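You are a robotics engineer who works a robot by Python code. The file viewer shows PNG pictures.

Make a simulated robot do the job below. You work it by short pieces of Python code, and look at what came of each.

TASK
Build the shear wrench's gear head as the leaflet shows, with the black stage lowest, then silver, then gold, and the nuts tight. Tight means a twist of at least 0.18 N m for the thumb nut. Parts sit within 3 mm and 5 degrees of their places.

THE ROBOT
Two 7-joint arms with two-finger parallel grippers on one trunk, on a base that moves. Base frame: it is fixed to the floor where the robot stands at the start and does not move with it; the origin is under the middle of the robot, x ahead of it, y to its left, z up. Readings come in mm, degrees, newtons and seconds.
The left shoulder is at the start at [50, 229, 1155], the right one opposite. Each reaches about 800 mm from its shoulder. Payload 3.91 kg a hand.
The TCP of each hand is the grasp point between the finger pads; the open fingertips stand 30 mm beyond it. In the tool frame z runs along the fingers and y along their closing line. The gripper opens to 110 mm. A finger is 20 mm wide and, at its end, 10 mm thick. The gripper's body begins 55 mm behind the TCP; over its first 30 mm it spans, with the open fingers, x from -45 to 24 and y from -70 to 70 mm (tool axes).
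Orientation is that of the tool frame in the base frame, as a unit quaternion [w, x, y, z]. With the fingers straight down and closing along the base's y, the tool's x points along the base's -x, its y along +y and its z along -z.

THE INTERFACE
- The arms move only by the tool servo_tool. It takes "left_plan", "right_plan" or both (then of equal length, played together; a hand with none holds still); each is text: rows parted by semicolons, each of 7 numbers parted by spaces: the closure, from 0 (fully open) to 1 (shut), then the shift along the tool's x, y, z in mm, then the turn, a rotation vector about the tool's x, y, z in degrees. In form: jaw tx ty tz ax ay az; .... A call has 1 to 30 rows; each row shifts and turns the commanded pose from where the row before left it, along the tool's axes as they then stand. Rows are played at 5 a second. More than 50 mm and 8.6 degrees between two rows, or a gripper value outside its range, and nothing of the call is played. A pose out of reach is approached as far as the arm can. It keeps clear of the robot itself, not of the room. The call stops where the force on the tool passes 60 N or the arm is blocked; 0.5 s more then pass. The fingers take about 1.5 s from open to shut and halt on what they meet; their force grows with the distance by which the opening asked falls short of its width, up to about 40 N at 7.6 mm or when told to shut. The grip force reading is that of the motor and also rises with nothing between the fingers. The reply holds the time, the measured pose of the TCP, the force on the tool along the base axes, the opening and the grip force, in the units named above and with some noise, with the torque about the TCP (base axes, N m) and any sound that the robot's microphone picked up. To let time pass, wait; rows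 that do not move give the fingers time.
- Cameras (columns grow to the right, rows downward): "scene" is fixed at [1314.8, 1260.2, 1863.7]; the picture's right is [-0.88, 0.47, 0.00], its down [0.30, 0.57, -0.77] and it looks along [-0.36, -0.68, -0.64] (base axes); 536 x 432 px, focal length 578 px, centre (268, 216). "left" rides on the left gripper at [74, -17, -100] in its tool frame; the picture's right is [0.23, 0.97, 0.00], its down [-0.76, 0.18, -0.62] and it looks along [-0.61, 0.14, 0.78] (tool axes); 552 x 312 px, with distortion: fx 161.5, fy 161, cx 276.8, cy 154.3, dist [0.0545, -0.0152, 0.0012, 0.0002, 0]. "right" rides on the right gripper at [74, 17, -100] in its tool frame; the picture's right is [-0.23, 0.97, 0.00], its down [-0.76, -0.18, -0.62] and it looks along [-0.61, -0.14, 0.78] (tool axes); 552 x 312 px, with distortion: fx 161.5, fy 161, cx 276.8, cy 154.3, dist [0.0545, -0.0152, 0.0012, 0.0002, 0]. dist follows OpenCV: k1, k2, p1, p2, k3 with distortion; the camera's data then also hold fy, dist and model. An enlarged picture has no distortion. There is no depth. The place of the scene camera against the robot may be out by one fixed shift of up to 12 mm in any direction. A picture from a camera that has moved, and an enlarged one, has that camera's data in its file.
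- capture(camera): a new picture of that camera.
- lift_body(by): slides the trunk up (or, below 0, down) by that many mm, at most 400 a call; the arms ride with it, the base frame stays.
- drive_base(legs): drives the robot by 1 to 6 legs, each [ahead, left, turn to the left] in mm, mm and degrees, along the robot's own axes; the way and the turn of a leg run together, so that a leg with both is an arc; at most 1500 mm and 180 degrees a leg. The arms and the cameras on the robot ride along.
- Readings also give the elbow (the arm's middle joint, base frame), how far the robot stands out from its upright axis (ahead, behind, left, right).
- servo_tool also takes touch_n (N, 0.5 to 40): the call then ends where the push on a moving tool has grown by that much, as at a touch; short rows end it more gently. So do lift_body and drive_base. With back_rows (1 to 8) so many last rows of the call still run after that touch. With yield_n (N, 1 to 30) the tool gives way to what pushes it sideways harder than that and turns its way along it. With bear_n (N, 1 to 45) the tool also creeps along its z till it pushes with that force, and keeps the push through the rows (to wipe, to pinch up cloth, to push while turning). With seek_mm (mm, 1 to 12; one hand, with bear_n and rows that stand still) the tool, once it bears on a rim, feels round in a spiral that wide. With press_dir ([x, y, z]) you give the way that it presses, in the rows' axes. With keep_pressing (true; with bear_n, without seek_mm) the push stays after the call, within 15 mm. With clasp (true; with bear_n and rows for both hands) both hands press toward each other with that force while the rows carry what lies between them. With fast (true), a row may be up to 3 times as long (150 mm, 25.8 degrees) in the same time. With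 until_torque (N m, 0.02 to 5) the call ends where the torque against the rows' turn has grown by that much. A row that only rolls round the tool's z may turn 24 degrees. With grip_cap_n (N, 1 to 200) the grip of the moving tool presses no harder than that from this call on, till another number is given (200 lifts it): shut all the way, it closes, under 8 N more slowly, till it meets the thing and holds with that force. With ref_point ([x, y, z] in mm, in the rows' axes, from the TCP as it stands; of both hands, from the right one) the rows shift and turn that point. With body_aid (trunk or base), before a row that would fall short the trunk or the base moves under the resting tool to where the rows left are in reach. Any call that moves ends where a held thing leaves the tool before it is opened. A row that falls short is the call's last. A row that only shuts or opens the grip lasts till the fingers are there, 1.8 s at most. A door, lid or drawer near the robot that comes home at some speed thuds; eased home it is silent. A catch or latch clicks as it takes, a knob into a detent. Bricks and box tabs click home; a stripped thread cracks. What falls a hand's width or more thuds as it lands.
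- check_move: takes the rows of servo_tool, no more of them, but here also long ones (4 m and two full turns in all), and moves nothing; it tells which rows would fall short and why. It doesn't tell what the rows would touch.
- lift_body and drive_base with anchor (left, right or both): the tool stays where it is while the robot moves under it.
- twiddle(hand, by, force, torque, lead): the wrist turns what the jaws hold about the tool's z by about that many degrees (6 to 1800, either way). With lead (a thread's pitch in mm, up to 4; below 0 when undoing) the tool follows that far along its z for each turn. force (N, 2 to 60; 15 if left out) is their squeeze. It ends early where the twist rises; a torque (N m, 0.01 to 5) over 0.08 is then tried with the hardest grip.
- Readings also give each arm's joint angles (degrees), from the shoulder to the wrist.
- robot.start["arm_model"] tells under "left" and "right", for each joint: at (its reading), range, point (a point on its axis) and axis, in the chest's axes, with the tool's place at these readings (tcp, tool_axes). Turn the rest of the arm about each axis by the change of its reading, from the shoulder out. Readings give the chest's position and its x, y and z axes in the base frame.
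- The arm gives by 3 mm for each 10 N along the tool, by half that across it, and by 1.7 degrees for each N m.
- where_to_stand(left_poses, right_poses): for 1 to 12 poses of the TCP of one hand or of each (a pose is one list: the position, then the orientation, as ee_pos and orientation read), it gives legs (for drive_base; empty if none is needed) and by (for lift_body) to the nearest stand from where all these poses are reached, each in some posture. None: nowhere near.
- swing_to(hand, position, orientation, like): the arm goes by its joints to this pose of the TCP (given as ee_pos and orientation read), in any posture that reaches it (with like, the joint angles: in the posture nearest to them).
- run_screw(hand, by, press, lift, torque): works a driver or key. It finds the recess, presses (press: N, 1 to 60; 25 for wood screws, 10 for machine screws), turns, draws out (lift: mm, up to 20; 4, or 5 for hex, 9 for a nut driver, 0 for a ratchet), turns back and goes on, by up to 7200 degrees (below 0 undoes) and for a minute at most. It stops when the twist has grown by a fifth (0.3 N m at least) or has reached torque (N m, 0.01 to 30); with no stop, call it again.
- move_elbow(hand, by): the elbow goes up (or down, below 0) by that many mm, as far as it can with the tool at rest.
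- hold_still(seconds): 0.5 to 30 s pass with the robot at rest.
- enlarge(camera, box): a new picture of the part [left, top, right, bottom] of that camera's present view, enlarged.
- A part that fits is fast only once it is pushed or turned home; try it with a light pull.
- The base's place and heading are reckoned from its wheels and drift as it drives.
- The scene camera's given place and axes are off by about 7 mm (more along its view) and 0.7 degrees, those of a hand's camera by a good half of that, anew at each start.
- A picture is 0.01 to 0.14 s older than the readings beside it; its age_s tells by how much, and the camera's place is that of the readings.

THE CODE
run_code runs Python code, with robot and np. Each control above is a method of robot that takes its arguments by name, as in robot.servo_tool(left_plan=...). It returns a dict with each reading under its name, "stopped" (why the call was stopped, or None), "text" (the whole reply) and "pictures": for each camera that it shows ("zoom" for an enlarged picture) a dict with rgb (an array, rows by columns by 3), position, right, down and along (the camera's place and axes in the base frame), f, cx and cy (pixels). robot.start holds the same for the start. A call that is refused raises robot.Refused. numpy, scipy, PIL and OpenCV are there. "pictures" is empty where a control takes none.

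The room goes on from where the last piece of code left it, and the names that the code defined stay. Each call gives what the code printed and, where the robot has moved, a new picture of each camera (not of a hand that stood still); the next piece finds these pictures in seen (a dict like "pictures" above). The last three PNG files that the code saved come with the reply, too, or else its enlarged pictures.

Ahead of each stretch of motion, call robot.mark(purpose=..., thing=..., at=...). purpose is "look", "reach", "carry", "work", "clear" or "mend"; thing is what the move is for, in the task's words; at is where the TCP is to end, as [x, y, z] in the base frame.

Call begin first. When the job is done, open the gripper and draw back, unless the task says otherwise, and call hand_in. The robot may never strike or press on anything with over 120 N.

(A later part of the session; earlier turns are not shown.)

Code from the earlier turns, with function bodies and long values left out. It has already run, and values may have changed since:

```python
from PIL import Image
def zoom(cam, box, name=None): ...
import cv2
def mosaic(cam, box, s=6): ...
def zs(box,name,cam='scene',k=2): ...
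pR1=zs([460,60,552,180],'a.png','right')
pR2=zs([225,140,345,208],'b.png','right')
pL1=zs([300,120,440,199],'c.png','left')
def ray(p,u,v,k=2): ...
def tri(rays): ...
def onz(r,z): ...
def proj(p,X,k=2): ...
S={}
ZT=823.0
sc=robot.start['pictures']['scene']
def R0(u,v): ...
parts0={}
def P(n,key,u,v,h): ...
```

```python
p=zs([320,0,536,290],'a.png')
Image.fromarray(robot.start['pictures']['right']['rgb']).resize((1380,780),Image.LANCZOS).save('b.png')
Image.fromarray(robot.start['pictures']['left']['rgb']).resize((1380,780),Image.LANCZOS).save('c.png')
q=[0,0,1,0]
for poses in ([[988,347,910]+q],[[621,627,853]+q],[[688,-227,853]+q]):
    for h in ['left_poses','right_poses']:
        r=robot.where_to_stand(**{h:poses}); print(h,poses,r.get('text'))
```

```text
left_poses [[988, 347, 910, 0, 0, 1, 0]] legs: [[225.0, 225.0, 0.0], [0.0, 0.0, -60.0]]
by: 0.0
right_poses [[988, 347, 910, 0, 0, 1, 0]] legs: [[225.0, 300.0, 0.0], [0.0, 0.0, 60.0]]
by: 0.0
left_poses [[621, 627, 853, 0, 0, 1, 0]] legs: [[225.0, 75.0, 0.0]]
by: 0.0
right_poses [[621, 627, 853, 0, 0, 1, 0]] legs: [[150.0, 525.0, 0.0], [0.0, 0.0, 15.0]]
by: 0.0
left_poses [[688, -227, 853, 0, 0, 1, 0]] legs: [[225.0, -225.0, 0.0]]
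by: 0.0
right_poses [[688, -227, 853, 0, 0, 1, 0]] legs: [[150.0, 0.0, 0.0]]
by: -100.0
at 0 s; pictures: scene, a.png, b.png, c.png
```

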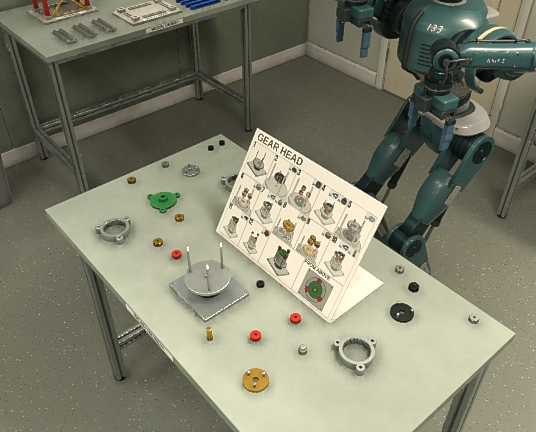

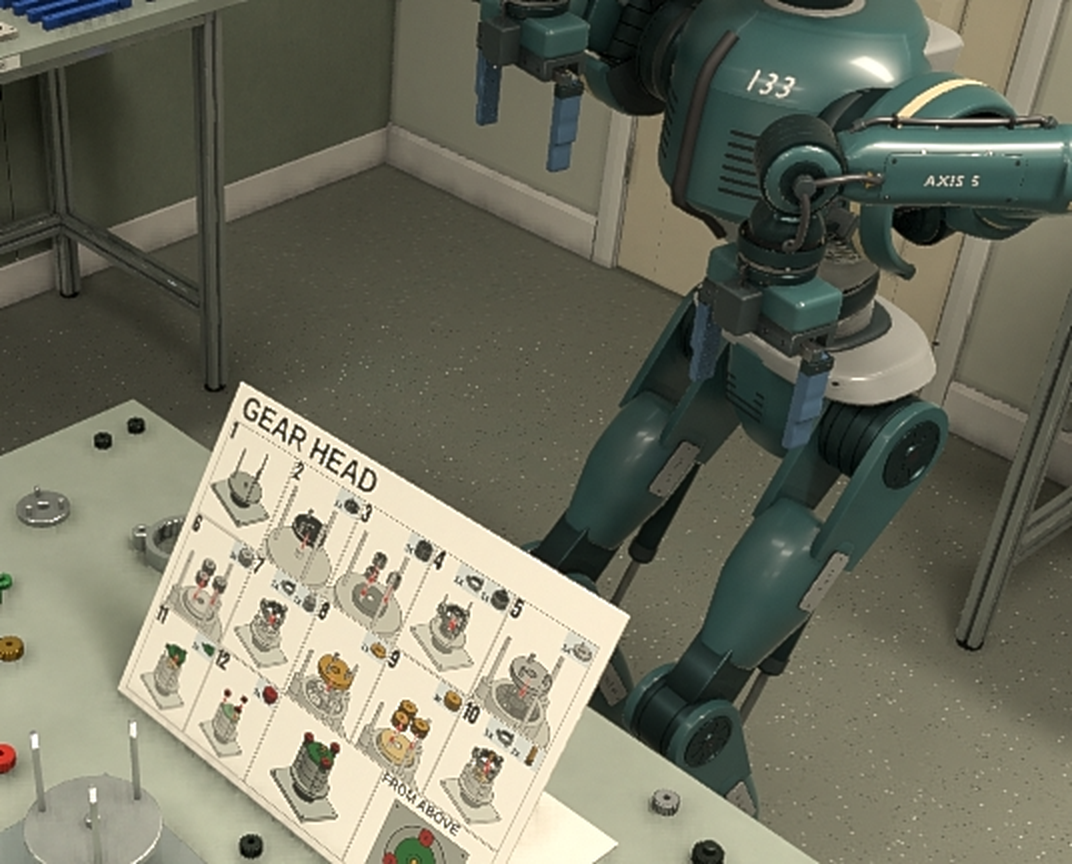

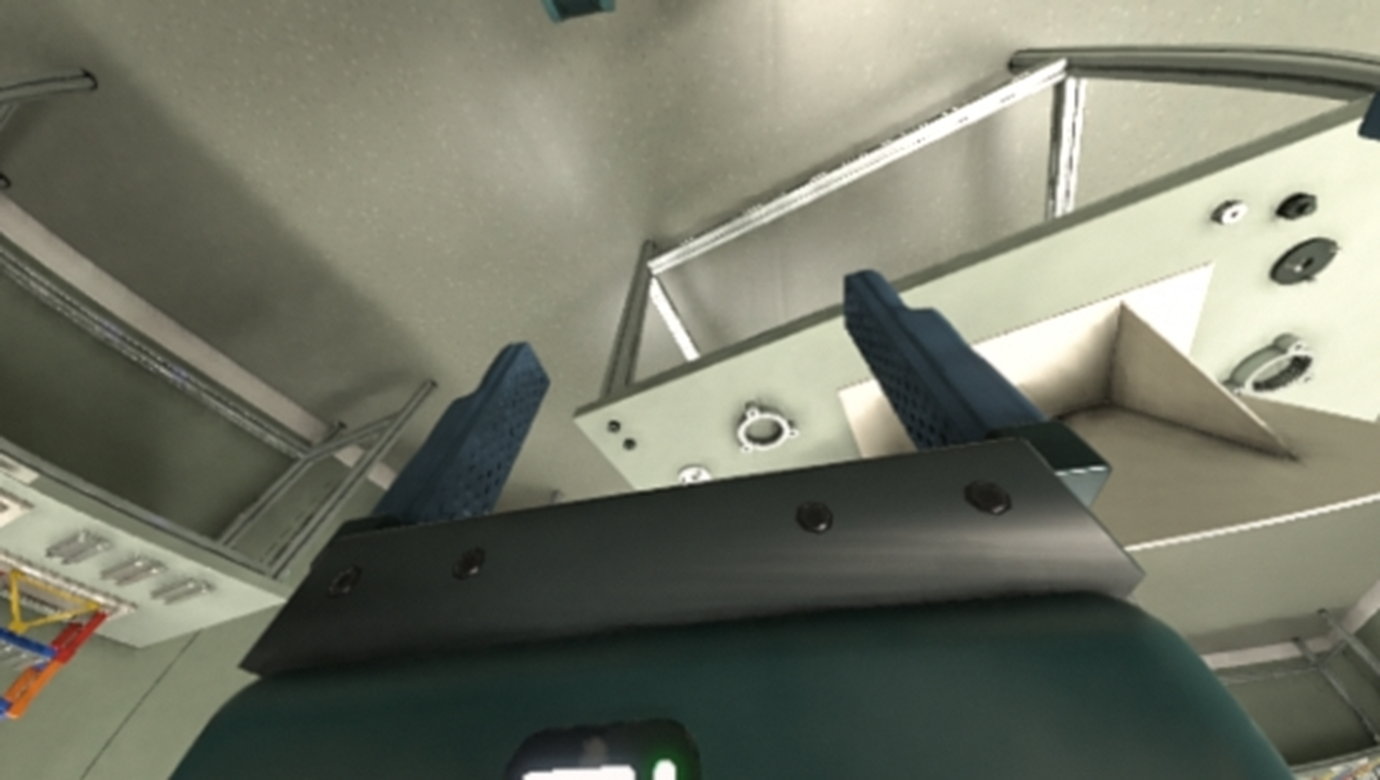

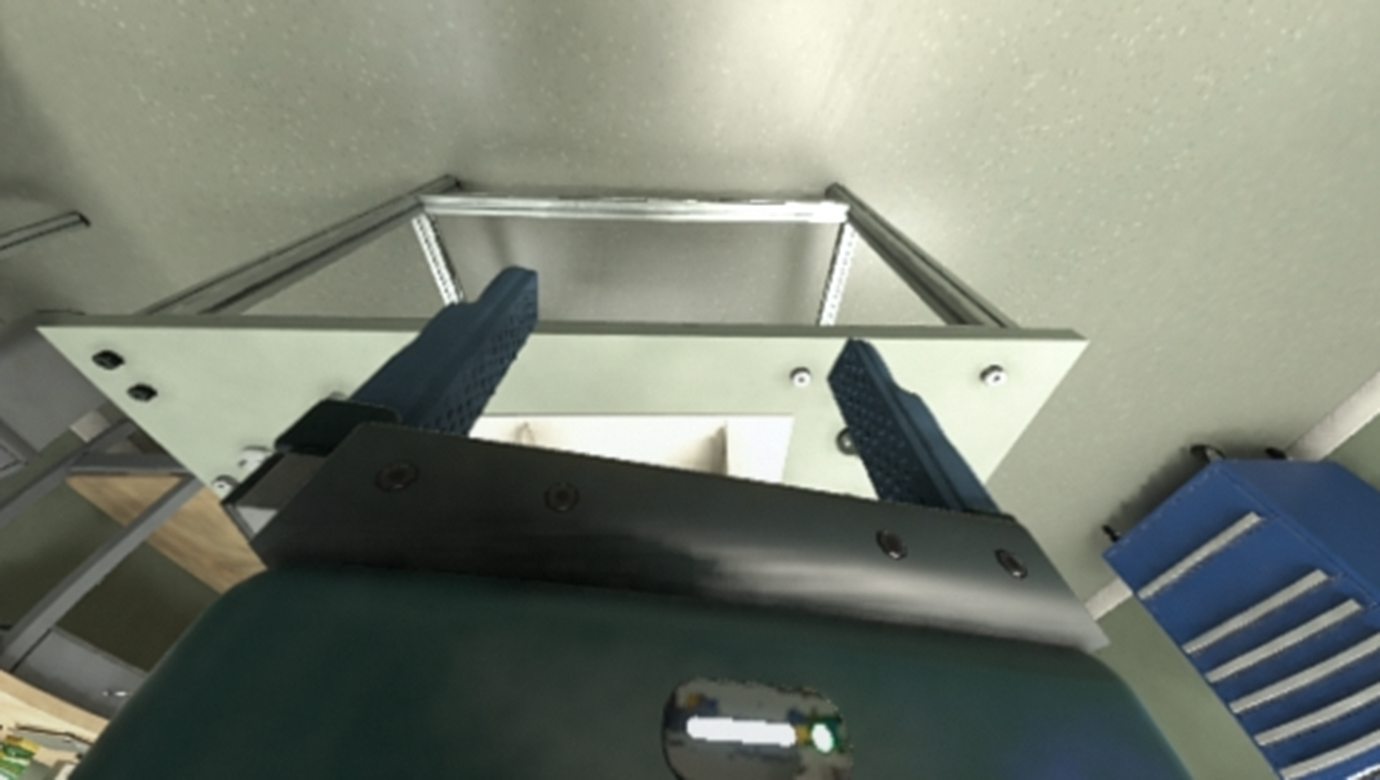

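```python
def ony(r,y):
    o,d=r; return o+d*(y-o[1])/d[1]
for n,q,y in [('hip',(908,452),190),('knee',(706,741),190),('chest front',(680,190),60),('chest front top',(735,35),60),('pelvis front',(735,350),0),('pelvis front',(735,410),0),('thigh',(760,540),130),('kneefront',(635,705),100)]:
    print(n,ony(ray(p,*q),y))
for n,q in [('other table leg',(215,388)),('leg rear',(68,296)),('room corner',(388,163)),('leg near robot',(968,647))]:
    print(n,onz(ray(p,*q),0))
def rayd(pp,u,v,k=1):
    K=np.array([[pp['f'],0,pp['cx']],[0,pp.get('fy',pp['f']),pp['cy']],[0,0,1]])
    x,y=cv2.undistortPointsIter(np.array([[[u/k,v/k]]],float),K,np.array(pp['dist']),None,None,(3,100,1e-9))[0,0]
    d=pp['along']+pp['right']*x+pp['down']*y
    return np.array(pp['position'],float),d/np.linalg.norm(d)
L=robot.start['pictures']['left'];R=robot.start['pictures']['right']
for n,q in [('wheel1',(1200,450)),('wheel2',(1108,530)),('wheel3',(1275,452)),('wall',(1100,600)),('wall2',(1340,420)),('tleg',(455,185)),('tleg',(835,192)),('oleg',(85,222))]:
    print(n,onz(rayd(L,*q,2.5),0))
for n,q in [('oleg',(92,82)),('oleg2',(432,385)),('oleg3',(340,428)),('x',(1325,612)),('wall',(1250,660))]:
    print(n,onz(rayd(R,*q,2.5),0))
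print('front leg',onz(R0(119,379),0))
# leaflet top
O=np.array([988,347.,0]); ea=np.array([-0.9786,-0.2057,0]); eb=np.array([0.2057,-0.9786,0])
def ab(X): X=np.asarray(X)-O; return np.array([X@ea,X@eb,X[2]])
print(ab([884.84,154.63,823]),ab([779.67,569.6,823]),ab([607.96,537.79,823]))
for q,b in [((240,382),ab([884.84,154.63,823])[1]),((629,614),ab([779.67,569.6,823])[1])]:
    o,d=ray(p,*q); t=(b-ab(o)[1])/(d@eb); print(o+t*d,ab(o+t*d))
for n,X in parts0.items(): print(n,ab(X))
```

```text
hip [-53.48 190.   805.82]
knee [158.48 190.   463.52]
chest front [ 219.3    60.   1121.39]
chest front top [ 182.77   60.   1267.56]
pelvis front [ 43.94   0.   863.29]
pelvis front [ 25.19   0.   777.9 ]
thigh [ 78.46 130.   692.36]
kneefront [194.54 100.   464.84]
other table leg [  -15.66 -1471.79     0.  ]
leg rear [   98.   -1970.83     0.  ]
room corner [ -883.89 -2224.85     0.  ]
leg near robot [-760.22 -137.97    0.  ]
wheel1 [1068.67 2662.2     0.  ]
wheel2 [1642.52 2789.77    0.  ]
wheel3 [1006.72 2969.46    0.  ]
wall [2279.45 3358.1     0.  ]
wall2 [ 806.09 3031.91    0.  ]
tleg [ 695.85 -220.84    0.  ]
tleg [475.64 774.97   0.  ]
oleg [ 1036.   -1218.91     0.  ]
oleg [   -6.75 -1465.48     0.  ]
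oleg2 [ 1038.55 -1243.81     0.  ]
oleg3 [ 1160.69 -1760.1      0.  ]
x [4186.95 3539.03    0.  ]
wall [5041.81 3497.14   -0.  ]
front leg [1207.41 -123.08    0.  ]
[140.52 167.03 823.  ] [ 158.08 -260.69  823.  ] [ 332.66 -264.88  823.  ]
[ 737.34  123.63 1087.37] [ 291.24  167.03 1087.37]
[ 641.33  540.52 1092.27] [ 299.44 -260.69 1092.27]
bp1 [411.58 500.35 835.  ]
bp2 [365.98 499.05 835.  ]
sp1 [ 405.42 -254.85  835.  ]
sp2 [ 411.64 -468.66  835.  ]
sp3 [203.45 514.84 835.  ]
gp1 [ 81.13 509.25 835.  ]
gp2 [ 94.07 270.18 835.  ]
gp3 [ -5.53 222.   835.  ]
bc [ 301.24 -349.67  831.  ]
sc [246.32 437.7  831.  ]
gc [ -74.65 -272.39  831.  ]
bs [ 381.75 -318.09  845.  ]
ss [  50.34 -281.01  845.  ]
gs [ -84.62 -124.03  863.  ]
cover [102.26 366.09 843.  ]
n1 [  3.79 145.03 841.  ]
n2 [  -5.93 -187.57  841.  ]
n3 [  95.55 -207.8   841.  ]
at 0 s; pictures: none, as the robot has not moved
```

```python
from scipy.optimize import least_squares
from scipy.ndimage import map_coordinates, gaussian_filter
def circ(c,r,z,cam=None,part='all',n=48,lim=80):
    # part: all / near / far (relative to camera)
    if part=='all': t=np.linspace(0,2*np.pi,n,endpoint=False)
    else:
        a0=np.arctan2(cam[1]-c[1],cam[0]-c[0])+(np.pi if part=='far' else 0)
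        t=a0+np.radians(np.linspace(-lim,lim,max(n//2,5)))
    P=np.stack([c[0]+r*np.cos(t),c[1]+r*np.sin(t),np.full_like(t,z)],1)
    T=np.stack([-np.sin(t),np.cos(t),0*t],1)
    return P,T
def sil(c,r,z0,z1,cam,n=6):
    v=np.array([cam[0]-c[0],cam[1]-c[1]]);D=np.linalg.norm(v);a0=np.arctan2(v[1],v[0]);da=np.arccos(min(r/D,1))
    Ps=[]
    for s in(-1,1):
        for z in np.linspace(z0,z1,n): Ps.append([c[0]+r*np.cos(a0+s*da),c[1]+r*np.sin(a0+s*da),z])
    Ps=np.array(Ps);return Ps,np.tile([0,0,1.],(len(Ps),1))
def cat(L): return np.vstack([l[0] for l in L]),np.vstack([l[1] for l in L])
def edges(p,P,T,w,sig=0.8):
    if '_g' not in p: p['_g']=gaussian_filter(np.sqrt(p['rgb'].astype(np.float32)+4),(sig,sig,0))
    im=p['_g'];uv=proj(p,P,1);t=proj(p,P+0.05*T,1)-uv;t/=np.linalg.norm(t,axis=1)[:,None]+1e-12
    nn=np.stack([-t[:,1],t[:,0]],1);s=np.arange(-w-0.5,w+0.51,0.25)
    G=0
    for c in range(3):
        pr=0
        for o in(-1,0,1):
            Q=uv[:,None,:]+nn[:,None,:]*s[None,:,None]+o*t[:,None,:]-0.5
            pr=pr+map_coordinates(im[...,c],[Q[...,1],Q[...,0]],order=1,mode='nearest')/3
        G=G+(pr[:,4:]-pr[:,:-4])**2
    G=np.sqrt(G);s=s[2:-2]
    G2=G*np.exp(-0.5*(s/(w*1.0))**2)
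    i=G2.argmax(1)
    # climb to the local max of the plain gradient
    for _ in range(6):
        ip=np.clip(i+1,0,len(s)-1);im_=np.clip(i-1,0,len(s)-1);r=np.arange(len(i))
        i=np.where(G[r,ip]>G[r,i],ip,np.where(G[r,im_]>G[r,i],im_,i))
    g=G[np.arange(len(i)),i]
    H,W=im.shape[:2]
    ok=(uv[:,0]>2)&(uv[:,0]<W-2)&(uv[:,1]>2)&(uv[:,1]<H-2)&(g>0.25)&(i>0)&(i<len(s)-1)
    if 'mask' in p:
        ok&=p['mask'][np.clip(uv[:,1].astype(int),0,H-1),np.clip(uv[:,0].astype(int),0,W-1)]
    return uv+nn*s[i][:,None],nn,ok
def fit(ps,model,x0,ws=(5,3,2,2),prior=None):
    if isinstance(ps,dict): ps=[ps]
    x=np.array(x0,float);x0=x.copy()
    for w in ws:
        E=[edges(p,*model(x,p),w) for p in ps]
        def res(x):
            o=[(((proj(p,model(x,p)[0],1)-e)*n).sum(1))[ok] for p,(e,n,ok) in zip(ps,E)]
            o.append((x-x0)/(np.array(prior) if prior is not None else 50))
            return np.concatenate(o)
        r=least_squares(res,x,loss='cauchy',f_scale=max(w/4,0.5));x=r.x
    return x,float(np.median(np.abs(r.fun[:-len(x)])))
def show(p,P,name=None,k=2,crop=None,col=(255,0,255)):
    h,w=p['rgb'].shape[:2]
    im=cv2.resize(p['rgb'],(w*k,h*k),interpolation=cv2.INTER_CUBIC)
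    if P is not None and len(P):
        uv=proj(p,P,k)
        for u,v in uv: cv2.circle(im,(int(round((u-.5)*4)),int(round((v-.5)*4))),5,col,-1,cv2.LINE_AA,2)
        if crop:
            l,t=np.maximum(uv.min(0)-crop,0).astype(int);r,b=(uv.max(0)+crop).astype(int);im=im[t:b,l:r]
    if name: Image.fromarray(im).save(name)
    return im
def sheet(ims,name,W=1400):
    rows=[];cur=[];w=0
    for im in ims:
        if w+im.shape[1]>W and cur: rows.append(cur);cur=[];w=0
        cur.append(im);w+=im.shape[1]
    rows.append(cur);W=max(sum(i.shape[1] for i in r) for r in rows)
    out=np.zeros((sum(max(i.shape[0] for i in r) for r in rows),W,3),np.uint8);y=0
    for r in rows:
        x=0
        for im in r: out[y:y+im.shape[0],x:x+im.shape[1]]=im;x+=im.shape[1]
        y+=max(i.shape[0] for i in r)
    Image.fromarray(out).save(name)
def szoom(X,half=45):
    u,v=proj(sc,X,1); return zoom('scene',[float(u-44.67*half/45),float(v-36*half/45),float(u+44.67*half/45),float(v+36*half/45)])
ims=[]
def m_car(x,p):
    cx,cy,ang,R,h,rh,rp,pr,ph=x;c=(cx,cy);cam=p['position']
    L=[circ(c,R,ZT+h,n=72),circ(c,R,ZT,cam,'near',n=60),circ(c,rh,ZT+h,n=24)]
    for i in range(3):
        a=np.radians(ang+120*i);q=(cx+rp*np.cos(a),cy+rp*np.sin(a))
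        L+=[sil(q,pr,ZT+h+1,ZT+h+ph-2,cam),circ(q,pr,ZT+h,cam,'near',n=14),circ(q,pr-1,ZT+h+ph,cam,'far',n=10,lim=50)]
    return cat(L)
fitc={}
for n,key,pin in [('gc','D',(637,764)),('bc','F',(137,658)),('sc','A',(795,510))]:
    c=parts0[n];v=onz(ray(S[key],*pin),ZT+8)-c
    x,e=fit(S[key],m_car,[c[0],c[1],np.degrees(np.arctan2(v[1],v[0])),27,8,6.5,np.hypot(*v[:2]),3,11]);print(n,x,e);fitc[n]=x
    ims.append(show(S[key],m_car(x,S[key])[0],k=4,crop=20))
sheet(ims,'a.png',1700)
def m_fix(x,p):
    cx,cy,ang,z,R,rs,sr,sh,pr,ph=x;c=(cx,cy);cam=p['position']
    L=[circ(c,R,z,cam,'far',n=72),circ(c,pr,z,cam,'near',n=24),circ(c,pr-1,z+ph,cam,'far',n=24)]
    for i in range(3):
        a=np.radians(ang+120*i);q=(cx+rs*np.cos(a),cy+rs*np.sin(a))
        L+=[sil(q,sr,z+2,z+sh-3,cam,n=14),circ(q,sr,z,cam,'near',n=14),circ(q,sr-1,z+sh,cam,'far',n=10,lim=50)]
    return cat(L)
X=np.array([onz(ray(S['G'],*q),872) for q in [(355,337),(692,292),(555,527)]]);c=X.mean(0);v=X[2]-c
for z in (950,955,960,965): print(z,np.array([onz(ray(S['G'],*q),z) for q in [(323,60),(674,20),(532,251)]]).mean(0),c)
pl=np.array([onz(ray(S['G'],*q),ZT+8) for q in [(128,462),(972,558)]]);print(pl.mean(0))
for q0,q1 in [((972,558),(973,584)),((128,462),(129,487))]:
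    print(onz(ray(S['G'],*q1),ZT),[onz(ray(S['G'],*q0),ZT+h) for h in (8,10)])
```

```text
gc [1004.85  628.24   56.     27.66    6.92    6.53   18.07    2.89   11.97] 0.25357180445794175
bc [620.64 626.77  20.83  27.58   6.77   6.4   21.19   3.01  12.42] 0.2249432887704361
sc [ 837.12 -132.04   23.38   27.77    7.08    6.24   19.61    2.87    9.83] 0.23432680962144592
950 [985.02 339.88 950.  ] [988.02 346.85 872.  ]
955 [986.83 344.91 955.  ] [988.02 346.85 872.  ]
960 [988.63 349.95 960.  ] [988.02 346.85 872.  ]
965 [990.44 354.98 965.  ] [988.02 346.85 872.  ]
[988.12 347.25 831.  ]
[909.01 407.41 823.  ] [array([908.76, 406.79, 831.  ]), array([909.54, 408.44, 833.  ])]
[1068.19  287.76  823.  ] [array([1067.48,  287.7 ,  831.  ]), array([1067.95,  289.59,  833.  ])]
at 0 s; pictures: a.png
```

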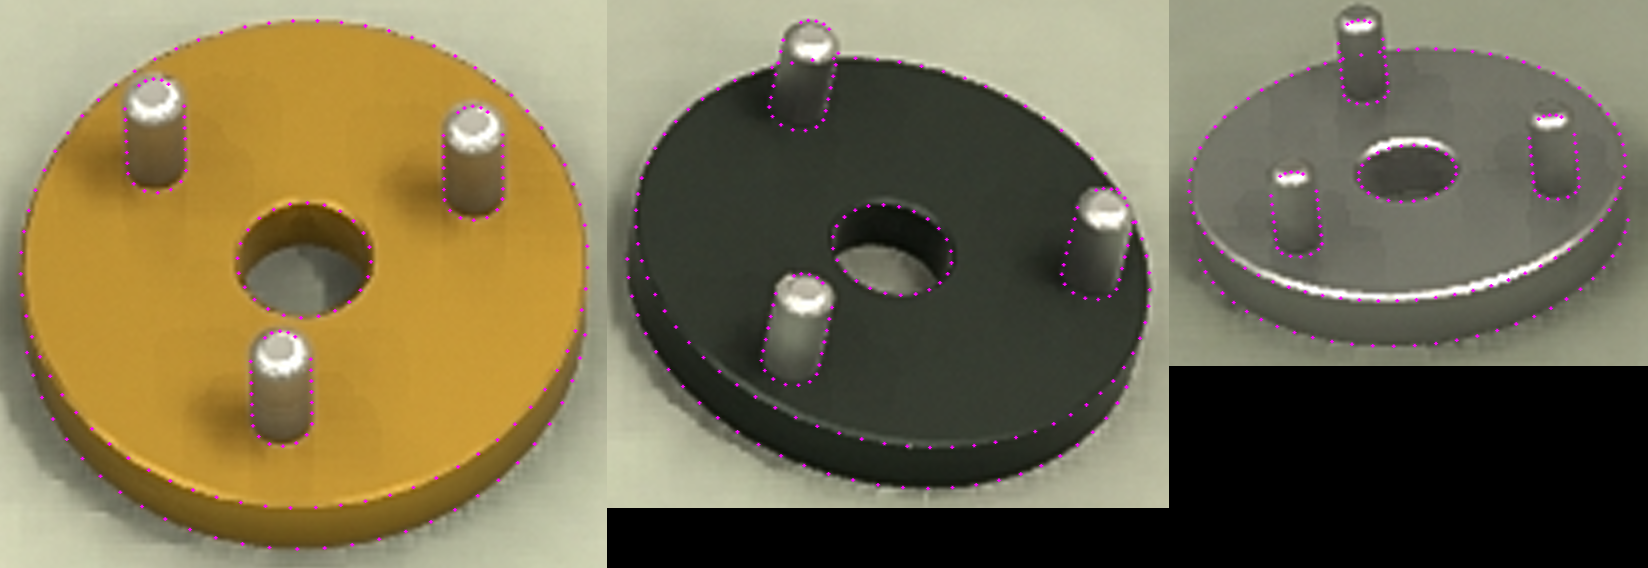

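```python
ims=[]
x,e=fit(S['G'],m_fix,[988,347,np.degrees(np.arctan2(v[1],v[0])),872,55,44.3,3,85,6,7],prior=[50,50,50,0.01,50,50,50,50,50,50]);print('fix',x,e);fixS=x
ims.append(show(S['G'],m_fix(x,S['G'])[0],k=3,crop=20))
def m_ring(x,p):
    cx,cy,ang,R,h,rl,lr,lh=x;c=(cx,cy);cam=p['position']
    L=[]
    def cut(PT):
        P,T=PT;a=(np.degrees(np.arctan2(P[:,1]-cy,P[:,0]-cx))-ang+60)%120-60
        return P,T
    for i in range(3):
        a=np.radians(ang+120*i);q=(cx+rl*np.cos(a),cy+rl*np.sin(a))
        t=a+np.radians(np.linspace(15,105,16))
        L.append((np.stack([cx+R*np.cos(t),cy+R*np.sin(t),0*t+ZT+h],1),np.stack([-np.sin(t),np.cos(t),0*t],1)))
        t=a+np.radians(np.linspace(-110,110,14))
        L.append((np.stack([q[0]+lr*np.cos(t),q[1]+lr*np.sin(t),0*t+ZT+h-.5],1),np.stack([-np.sin(t),np.cos(t),0*t],1)))
        L.append(circ(q,lh,ZT+h-.5,n=14))
    L.append(circ(c,R,ZT,cam,'near',n=60))
    return cat(L)
for key,pts in [('B',[(88,447),(388,358),(312,559)]),('E',[(563,397),(934,379),(808,661)])]:
    X=np.array([onz(ray(S[key],*q),ZT+22) for q in pts]);c=X.mean(0);v=X[0]-c
    x,e=fit(S[key],m_ring,[c[0],c[1],np.degrees(np.arctan2(v[1],v[0])),38,22,44.2,9,3.4]);print('ring',x,e);fitc['ring'+key]=x
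    ims.append(show(S[key],m_ring(x,S[key])[0],k=3,crop=20))
sheet(ims,'a.png',1700)
ims=[]
for n in ['bp1','bp3','sp1','sp2','gp3','bs','ss','gs','n2','n3']:
    if n=='bp3': parts0[n]=np.array([870.11,392.12,835.])
    p=szoom(parts0[n]-[0,0,(parts0[n][2]-ZT)/2]);S[n]=p
    ims.append(cv2.resize(p['rgb'][216-60:216+60,268-55:268+55],None,fx=3,fy=3,interpolation=cv2.INTER_CUBIC))
    print(n,'mm per px',np.linalg.norm((parts0[n]-p['position'])@p['along'])/p['f']/3,'elev',np.degrees(np.arcsin((p['position']-parts0[n])[2]/np.linalg.norm(p['position']-parts0[n]))))
sheet(ims,'b.png',1700)
```

```text
fix [987.95 347.2   72.18 872.    54.8   44.41   2.93  85.68   6.01   8.76] 0.2121572676418761
ring [1124.31   34.36  -31.39   38.36   20.48   44.4     9.63    3.41] 0.23090344056137452
ring [782.78 673.55 -54.93  38.21  20.37  44.3    9.38   3.54] 0.24314014717821272
bp1 mm per px 0.1819200871325142 elev 32.509712865932066
bp3 mm per px 0.13548055529900715 elev 46.52484901560004
sp1 mm per px 0.1391794033279477 elev 43.6796770102129
sp2 mm per px 0.127418555338607 elev 46.20038379644977
gp3 mm per px 0.14655622567295193 elev 41.50606356589062
bs mm per px 0.13377109545290786 elev 44.83903918345154
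ss mm per px 0.12013702831703882 elev 52.54882949304566
gs mm per px 0.1214670425745259 elev 50.668975003316575
n2 mm per px 0.12297924064805864 elev 51.53964885768996
n3 mm per px 0.1267488549063807 elev 49.80656996095259
at 0 s; pictures: a.png, b.png
```

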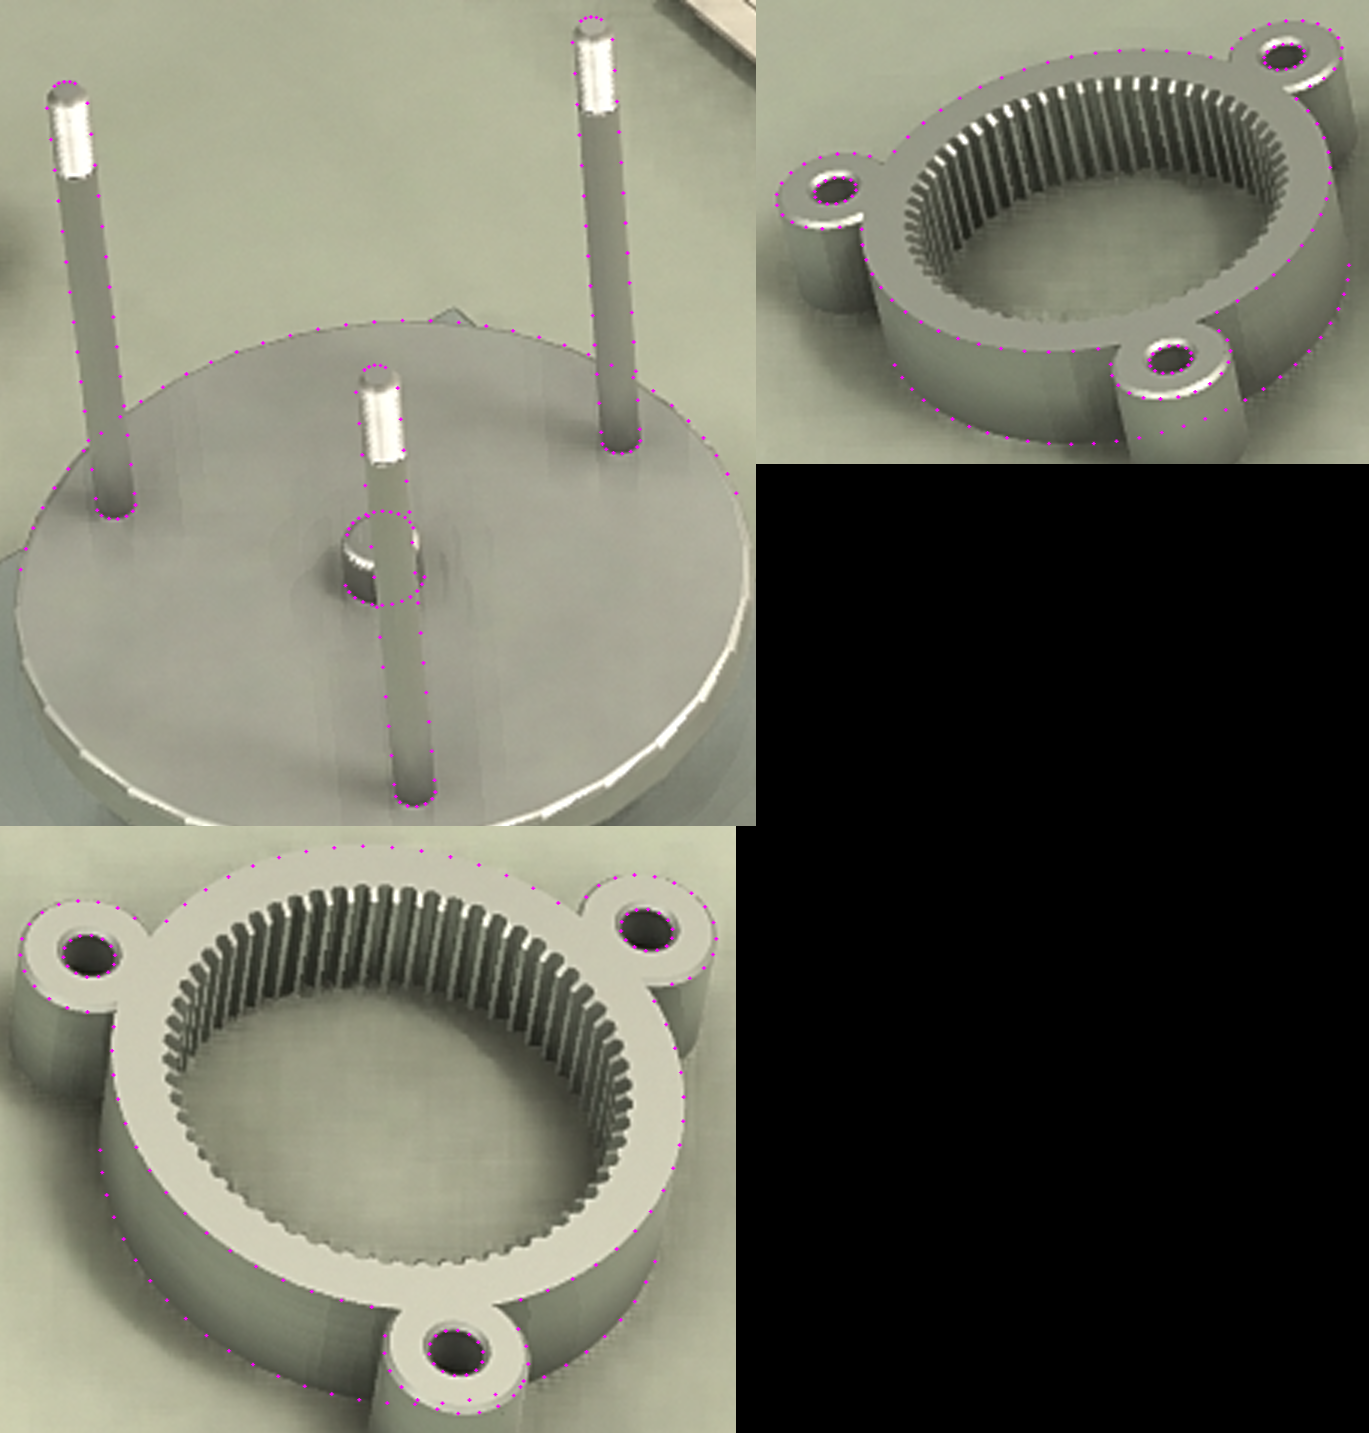

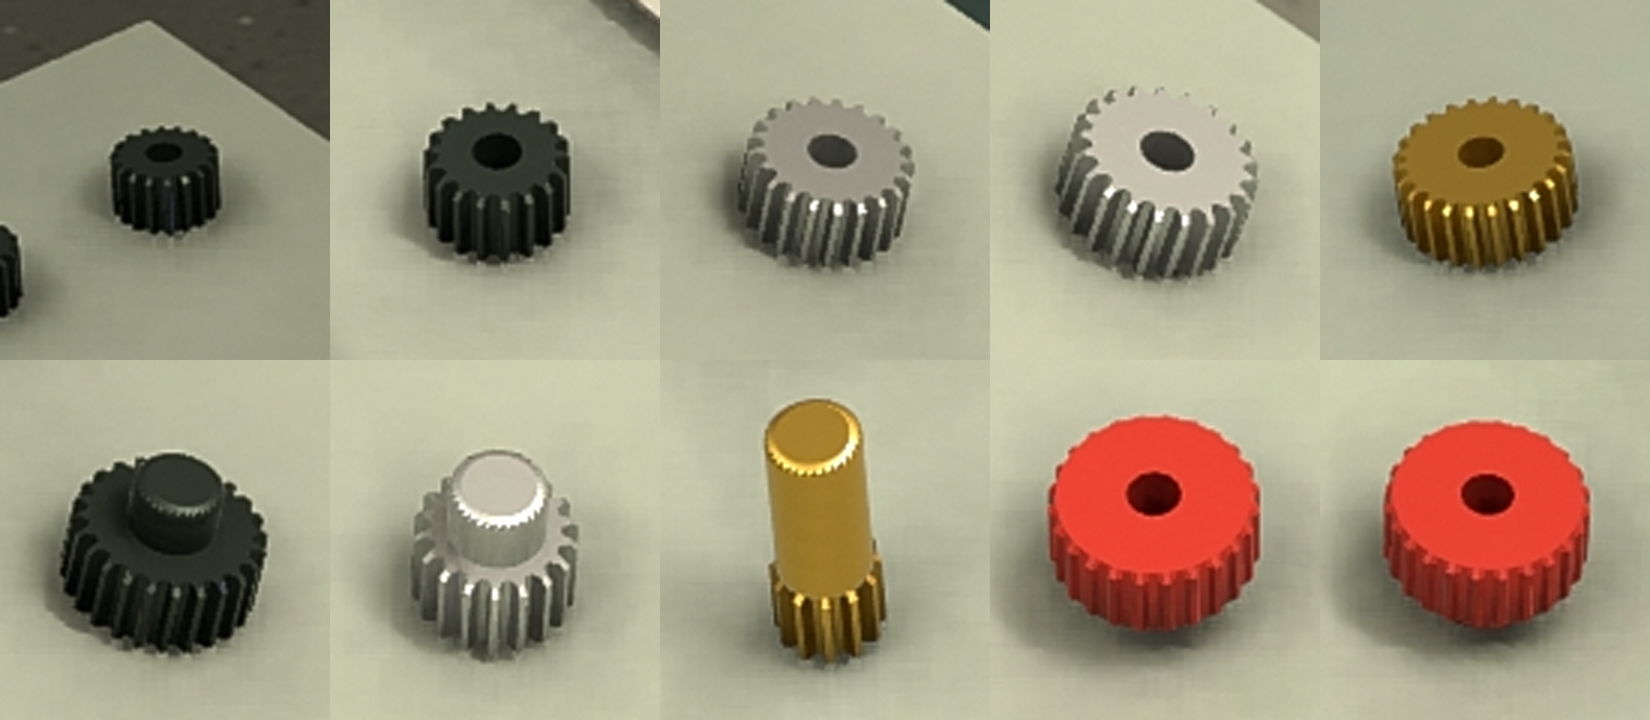

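```python
from scipy.spatial.transform import Rotation as Ro
def q2R(q): return Ro.from_quat([q[1],q[2],q[3],q[0]]).as_matrix()
def R2q(R): x,y,z,w=Ro.from_matrix(R).as_quat(); return [w,x,y,z]
rs=[robot.capture(camera='left') for i in range(6)]
print(rs[0].keys());print(rs[0]['text'])
for r in rs:
    pp=r['pictures']['left']
    print(r.get('clock'),r.get('left_ee_pos'),r.get('left_orientation'),pp['position'],pp['along']*100,r.get('robot x, y, heading'),r.get('left_joint angles'))
FL=zoom('left',[120,85,420,255]);FR=zoom('right',[130,90,430,260])
sheet([show(FL,None),show(FR,None)],'a.png',1200)
zs([325,0,405,65],'b.png')
```

```text
dict_keys(['stopped', 'text', 'taken', 'pictures'])
taken
None None None [ 290.2  334.  1198. ] [ 60.73  14.24 -78.17] None None
None None None [ 290.2  334.  1198. ] [ 60.73  14.24 -78.17] None None
None None None [ 290.2  334.  1198. ] [ 60.73  14.24 -78.17] None None
None None None [ 290.2  334.  1198. ] [ 60.73  14.24 -78.17] None None
None None None [ 290.2  334.  1198. ] [ 60.73  14.24 -78.17] None None
None None None [ 290.2  334.  1198. ] [ 60.73  14.24 -78.17] None None
at 0 s; pictures: a.png, b.png
```

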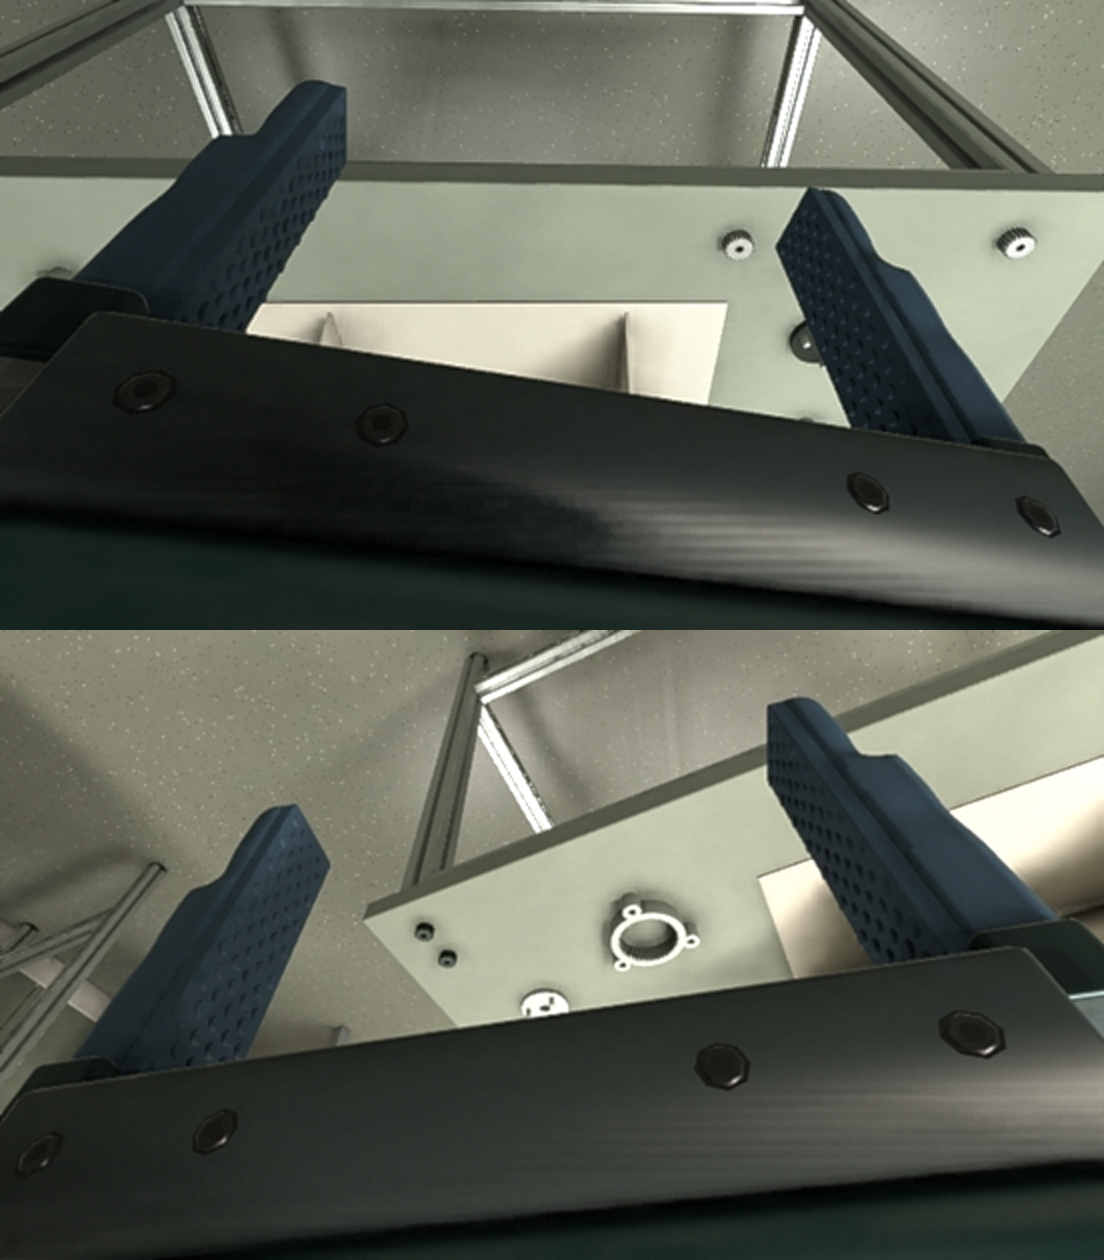

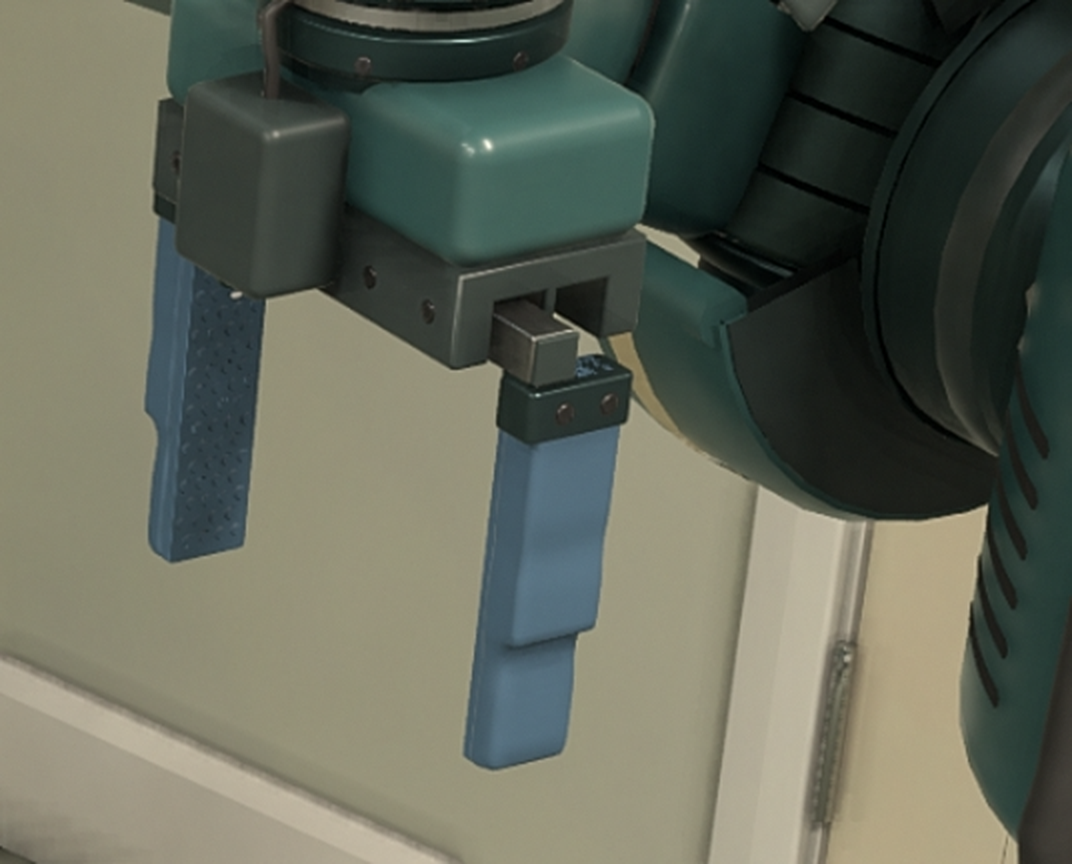

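```python
st=robot.start
CAM={}
for h in ['left','right']:
    Rt=q2R(st[h+'_orientation']);pp=st['pictures'][h]
    A=np.stack([pp['right'],pp['down'],pp['along']],1)
    print(h,Rt.T@(pp['position']-np.array(st[h+'_ee_pos'])),(Rt.T@A).T*100)
# nominal axes: optical axis through a point on the tool axis
def nomax(h):
    s=-1 if h=='left' else 1
    al=np.array([-0.6073,-s*0.1415,0.7818]);al/=np.linalg.norm(al)
    r=np.array([al[1],-al[0],0]);r/=np.linalg.norm(r)
    return np.stack([r,np.cross(al,r),al],1),np.array([74,17.*s,-100])
for h in ['left','right']: print(nomax(h)[0].T*100)
def intool(p,h,dx=np.zeros(6)):
    A,t=nomax(h);A=Ro.from_rotvec(np.radians(dx[3:])).as_matrix()@A
    q=dict(p);q.update(position=t+dx[:3],right=A[:,0],down=A[:,1],along=A[:,2]);return q
FZ={'left':[zoom('left',[140,100,260,168]),zoom('left',[290,128,410,196])],'right':[zoom('right',[130,130,250,198]),zoom('right',[300,100,420,168])]}
def fingerP(w,s,hw=10):
    z=np.linspace(-20,30,11);x=np.linspace(-hw,hw,5)
    P=np.vstack([np.c_[0*z+hw,0*z+s*w/2,z],np.c_[0*z-hw,0*z+s*w/2,z],np.c_[x,0*x+s*w/2,0*x+30]])
    return P
ims=[]
for h in FZ:
    for s,p in zip((-1,1),FZ[h]):
        q=intool(p,h);q['rgb']=(255*(p['rgb']/255.)**0.55).astype(np.uint8)
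        ims.append(show(q,fingerP(110,s),k=3,crop=40))
sheet(ims,'a.png',1700)
```

```text
left [  71.83  -15.86 -100.1 ] [[ 22.69  97.39   0.05]
 [-76.12  17.77 -62.38]
 [-60.76  14.12  78.17]]
right [  72.5    17.5  -100.82] [[-22.66  97.39   0.13]
 [-76.02 -17.61 -62.54]
 [-60.89 -14.28  78.04]]
[[ 22.69  97.39   0.  ]
 [-76.14  17.74 -62.36]
 [-60.73  14.15  78.18]]
[[-22.69  97.39   0.  ]
 [-76.14 -17.74 -62.36]
 [-60.73 -14.15  78.18]]
at 0 s; pictures: a.png
```

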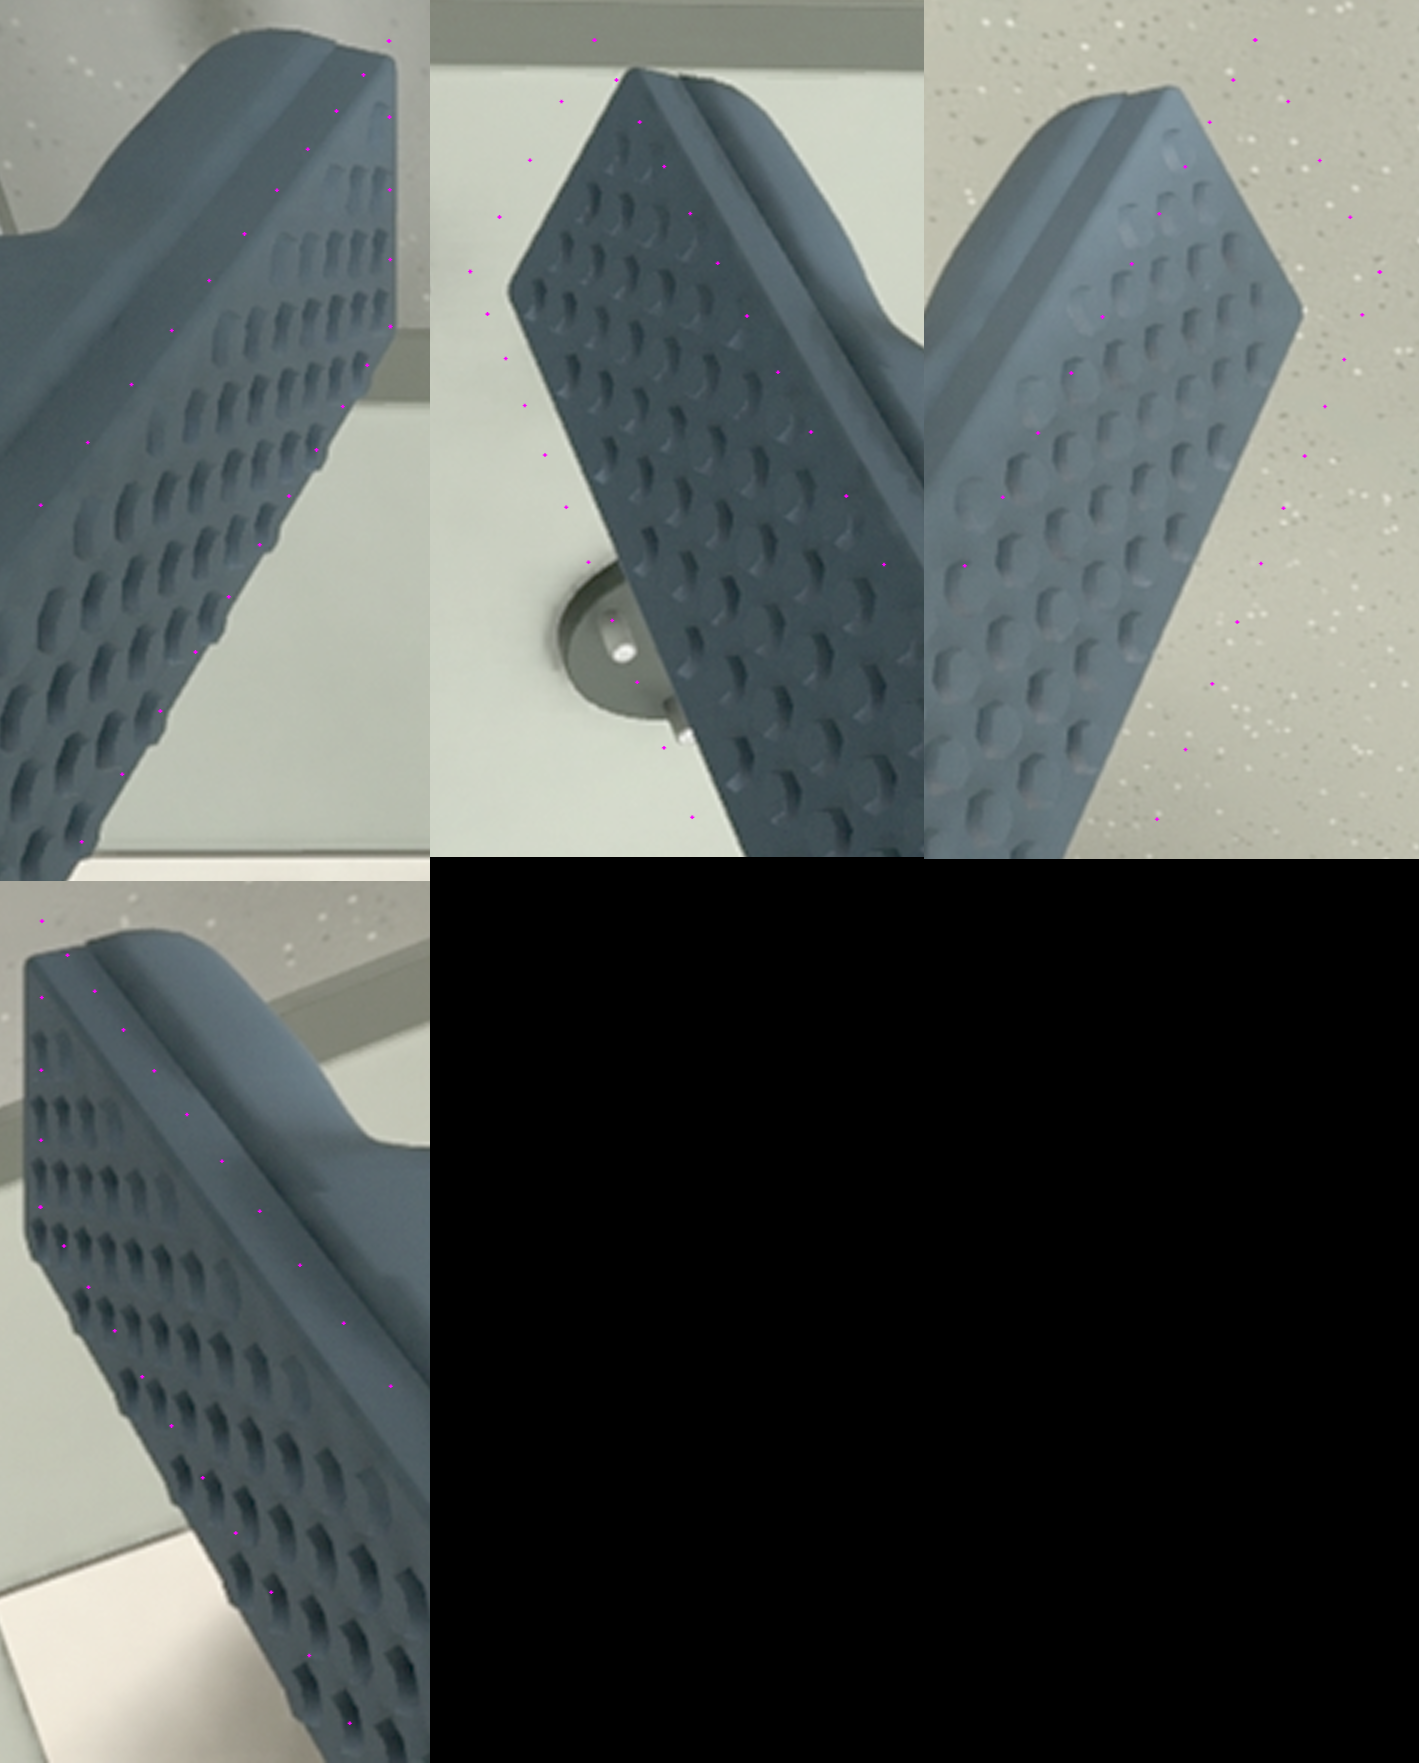

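```python
offs={'left':[[(7,16),(6,12)],[(37,23),(36,21)]],'right':[[(-77,42),(-75,42)],[(-17,37),(-17,39)]]}
FOBS={}
DX={}
for h in offs:
    obs=[]
    for s,p,o in zip((-1,1),FZ[h],offs[h]):
        for x,oo in zip((10,-10),o):
            obs.append((p,s,x,proj(intool(p,h),[x,s*55,30],1)+np.array(oo)/3))
    FOBS[h]=obs
    def res(x):
        o=[(proj(intool(p,h,x[:6]),[xx*x[7]/10,s*x[6]/2,30],1)-uv)/0.7 for p,s,xx,uv in obs]
        return np.concatenate(o+[x[:3]/3,x[3:6]/0.3,[(x[6]-110.5)/0.5,(x[7]-10)/.3]])
    r=least_squares(res,[0,0,0,0,0,0,110.5,10]);print(h,r.x,r.fun[:8]);DX[h]=r.x[:6]
AM=st['arm_model']
def fk(h,q):
    m=AM[h];R=np.eye(3);t=np.zeros(3);pts=[]
    for i in range(7):
        pts.append(R@np.array(m['point'][i])+t)
        Ri=Ro.from_rotvec(np.array(m['axis'][i])/np.linalg.norm(m['axis'][i])*np.radians(q[i]-m['at'][i])).as_matrix();pt=np.array(m['point'][i])
        t=R@(pt-Ri@pt)+t;R=R@Ri
    return R@np.array(m['tcp'])+t,R@np.array(m['tool_axes']).T,np.array(pts)
def Rdown(yaw): return Ro.from_euler('z',yaw,degrees=True).as_matrix()@np.diag([-1.,1,-1])
def ik(h,pos,R,q0,wq=0.02):
    lo,hi=np.array(AM[h]['range']).T
    def res(q):
        p,Rr,_=fk(h,q);return np.r_[p-pos,np.degrees(Ro.from_matrix(Rr@R.T).as_rotvec())*5,(q-q0)*wq]
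    r=least_squares(res,np.clip(q0,lo+3.01,hi-3.01),bounds=(lo+3,hi-3));return r.x,np.linalg.norm(r.fun[:6])
for h,s in(('left',1),('right',-1)):
    q0=np.array(AM[h]['at'])
    for pos,yaw in [((400,s*229,-300),0),((480,s*50,-300),0),((350,-s*80,-250),-s*30),((580,s*300,-300),0),((580,s*300,-200),0)]:
        q,e=ik(h,np.array(pos,float),Rdown(yaw),q0);print(h,pos,yaw,q.round(),round(e,1),fk(h,q)[2][3].round())
```

```text
left [ -0.57  -1.15   2.47   0.14   0.04  -0.04 110.63   9.8 ] [-0.01 -0.21  0.06  0.34  0.21  0.2  -0.3  -0.36]
right [ -1.21   2.54   5.39  -0.07   0.13  -0.22 110.73   9.81] [-0.87 -0.01  1.08 -0.07 -0.14  0.27  0.06 -0.26]
left (400, 229, -300) 0 [-63. 142.  32. 114.  97. -45.  62.] 0.0 [282. 410.  99.]
left (480, 50, -300) 0 [-63. 144.  46. 113. 100. -46.  66.] 134.7 [287. 399. 105.]
left (350, -80, -250) -30 [-63. 144.  60. 130.  98. -50.  57.] 181.8 [287. 397. 110.]
left (580, 300, -300) 0 [-63. 144.  28.  84. 123. -46.  24.] 66.7 [286. 404. 101.]
left (580, 300, -200) 0 [-63. 144.  41.  75. 122. -65.  22.] 24.9 [287. 401. 104.]
right (400, -229, -300) 0 [  79.   55.  -98.  114. -103.   77. -120.] 0.0 [ 239. -473.  -40.]
right (480, -50, -300) 0 [  81.   19.  -97.   84.  -98.   79. -113.] 0.0 [ 345. -312.  -51.]
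right (350, 80, -250) 30 [  86.    2.  -97.   97.  -95.   84. -114.] 0.0 [ 359. -219.  -26.]
right (580, -300, -300) 0 [  80.   37.  -93.   61.  -92.   78. -156.] 0.0 [ 304. -401.  -46.]
right (580, -300, -200) 0 [  89.   40.  -90.   65.  -90.   89. -154.] 0.0 [ 301. -412.   -5.]
at 0 s; pictures: none, as the robot has not moved
```

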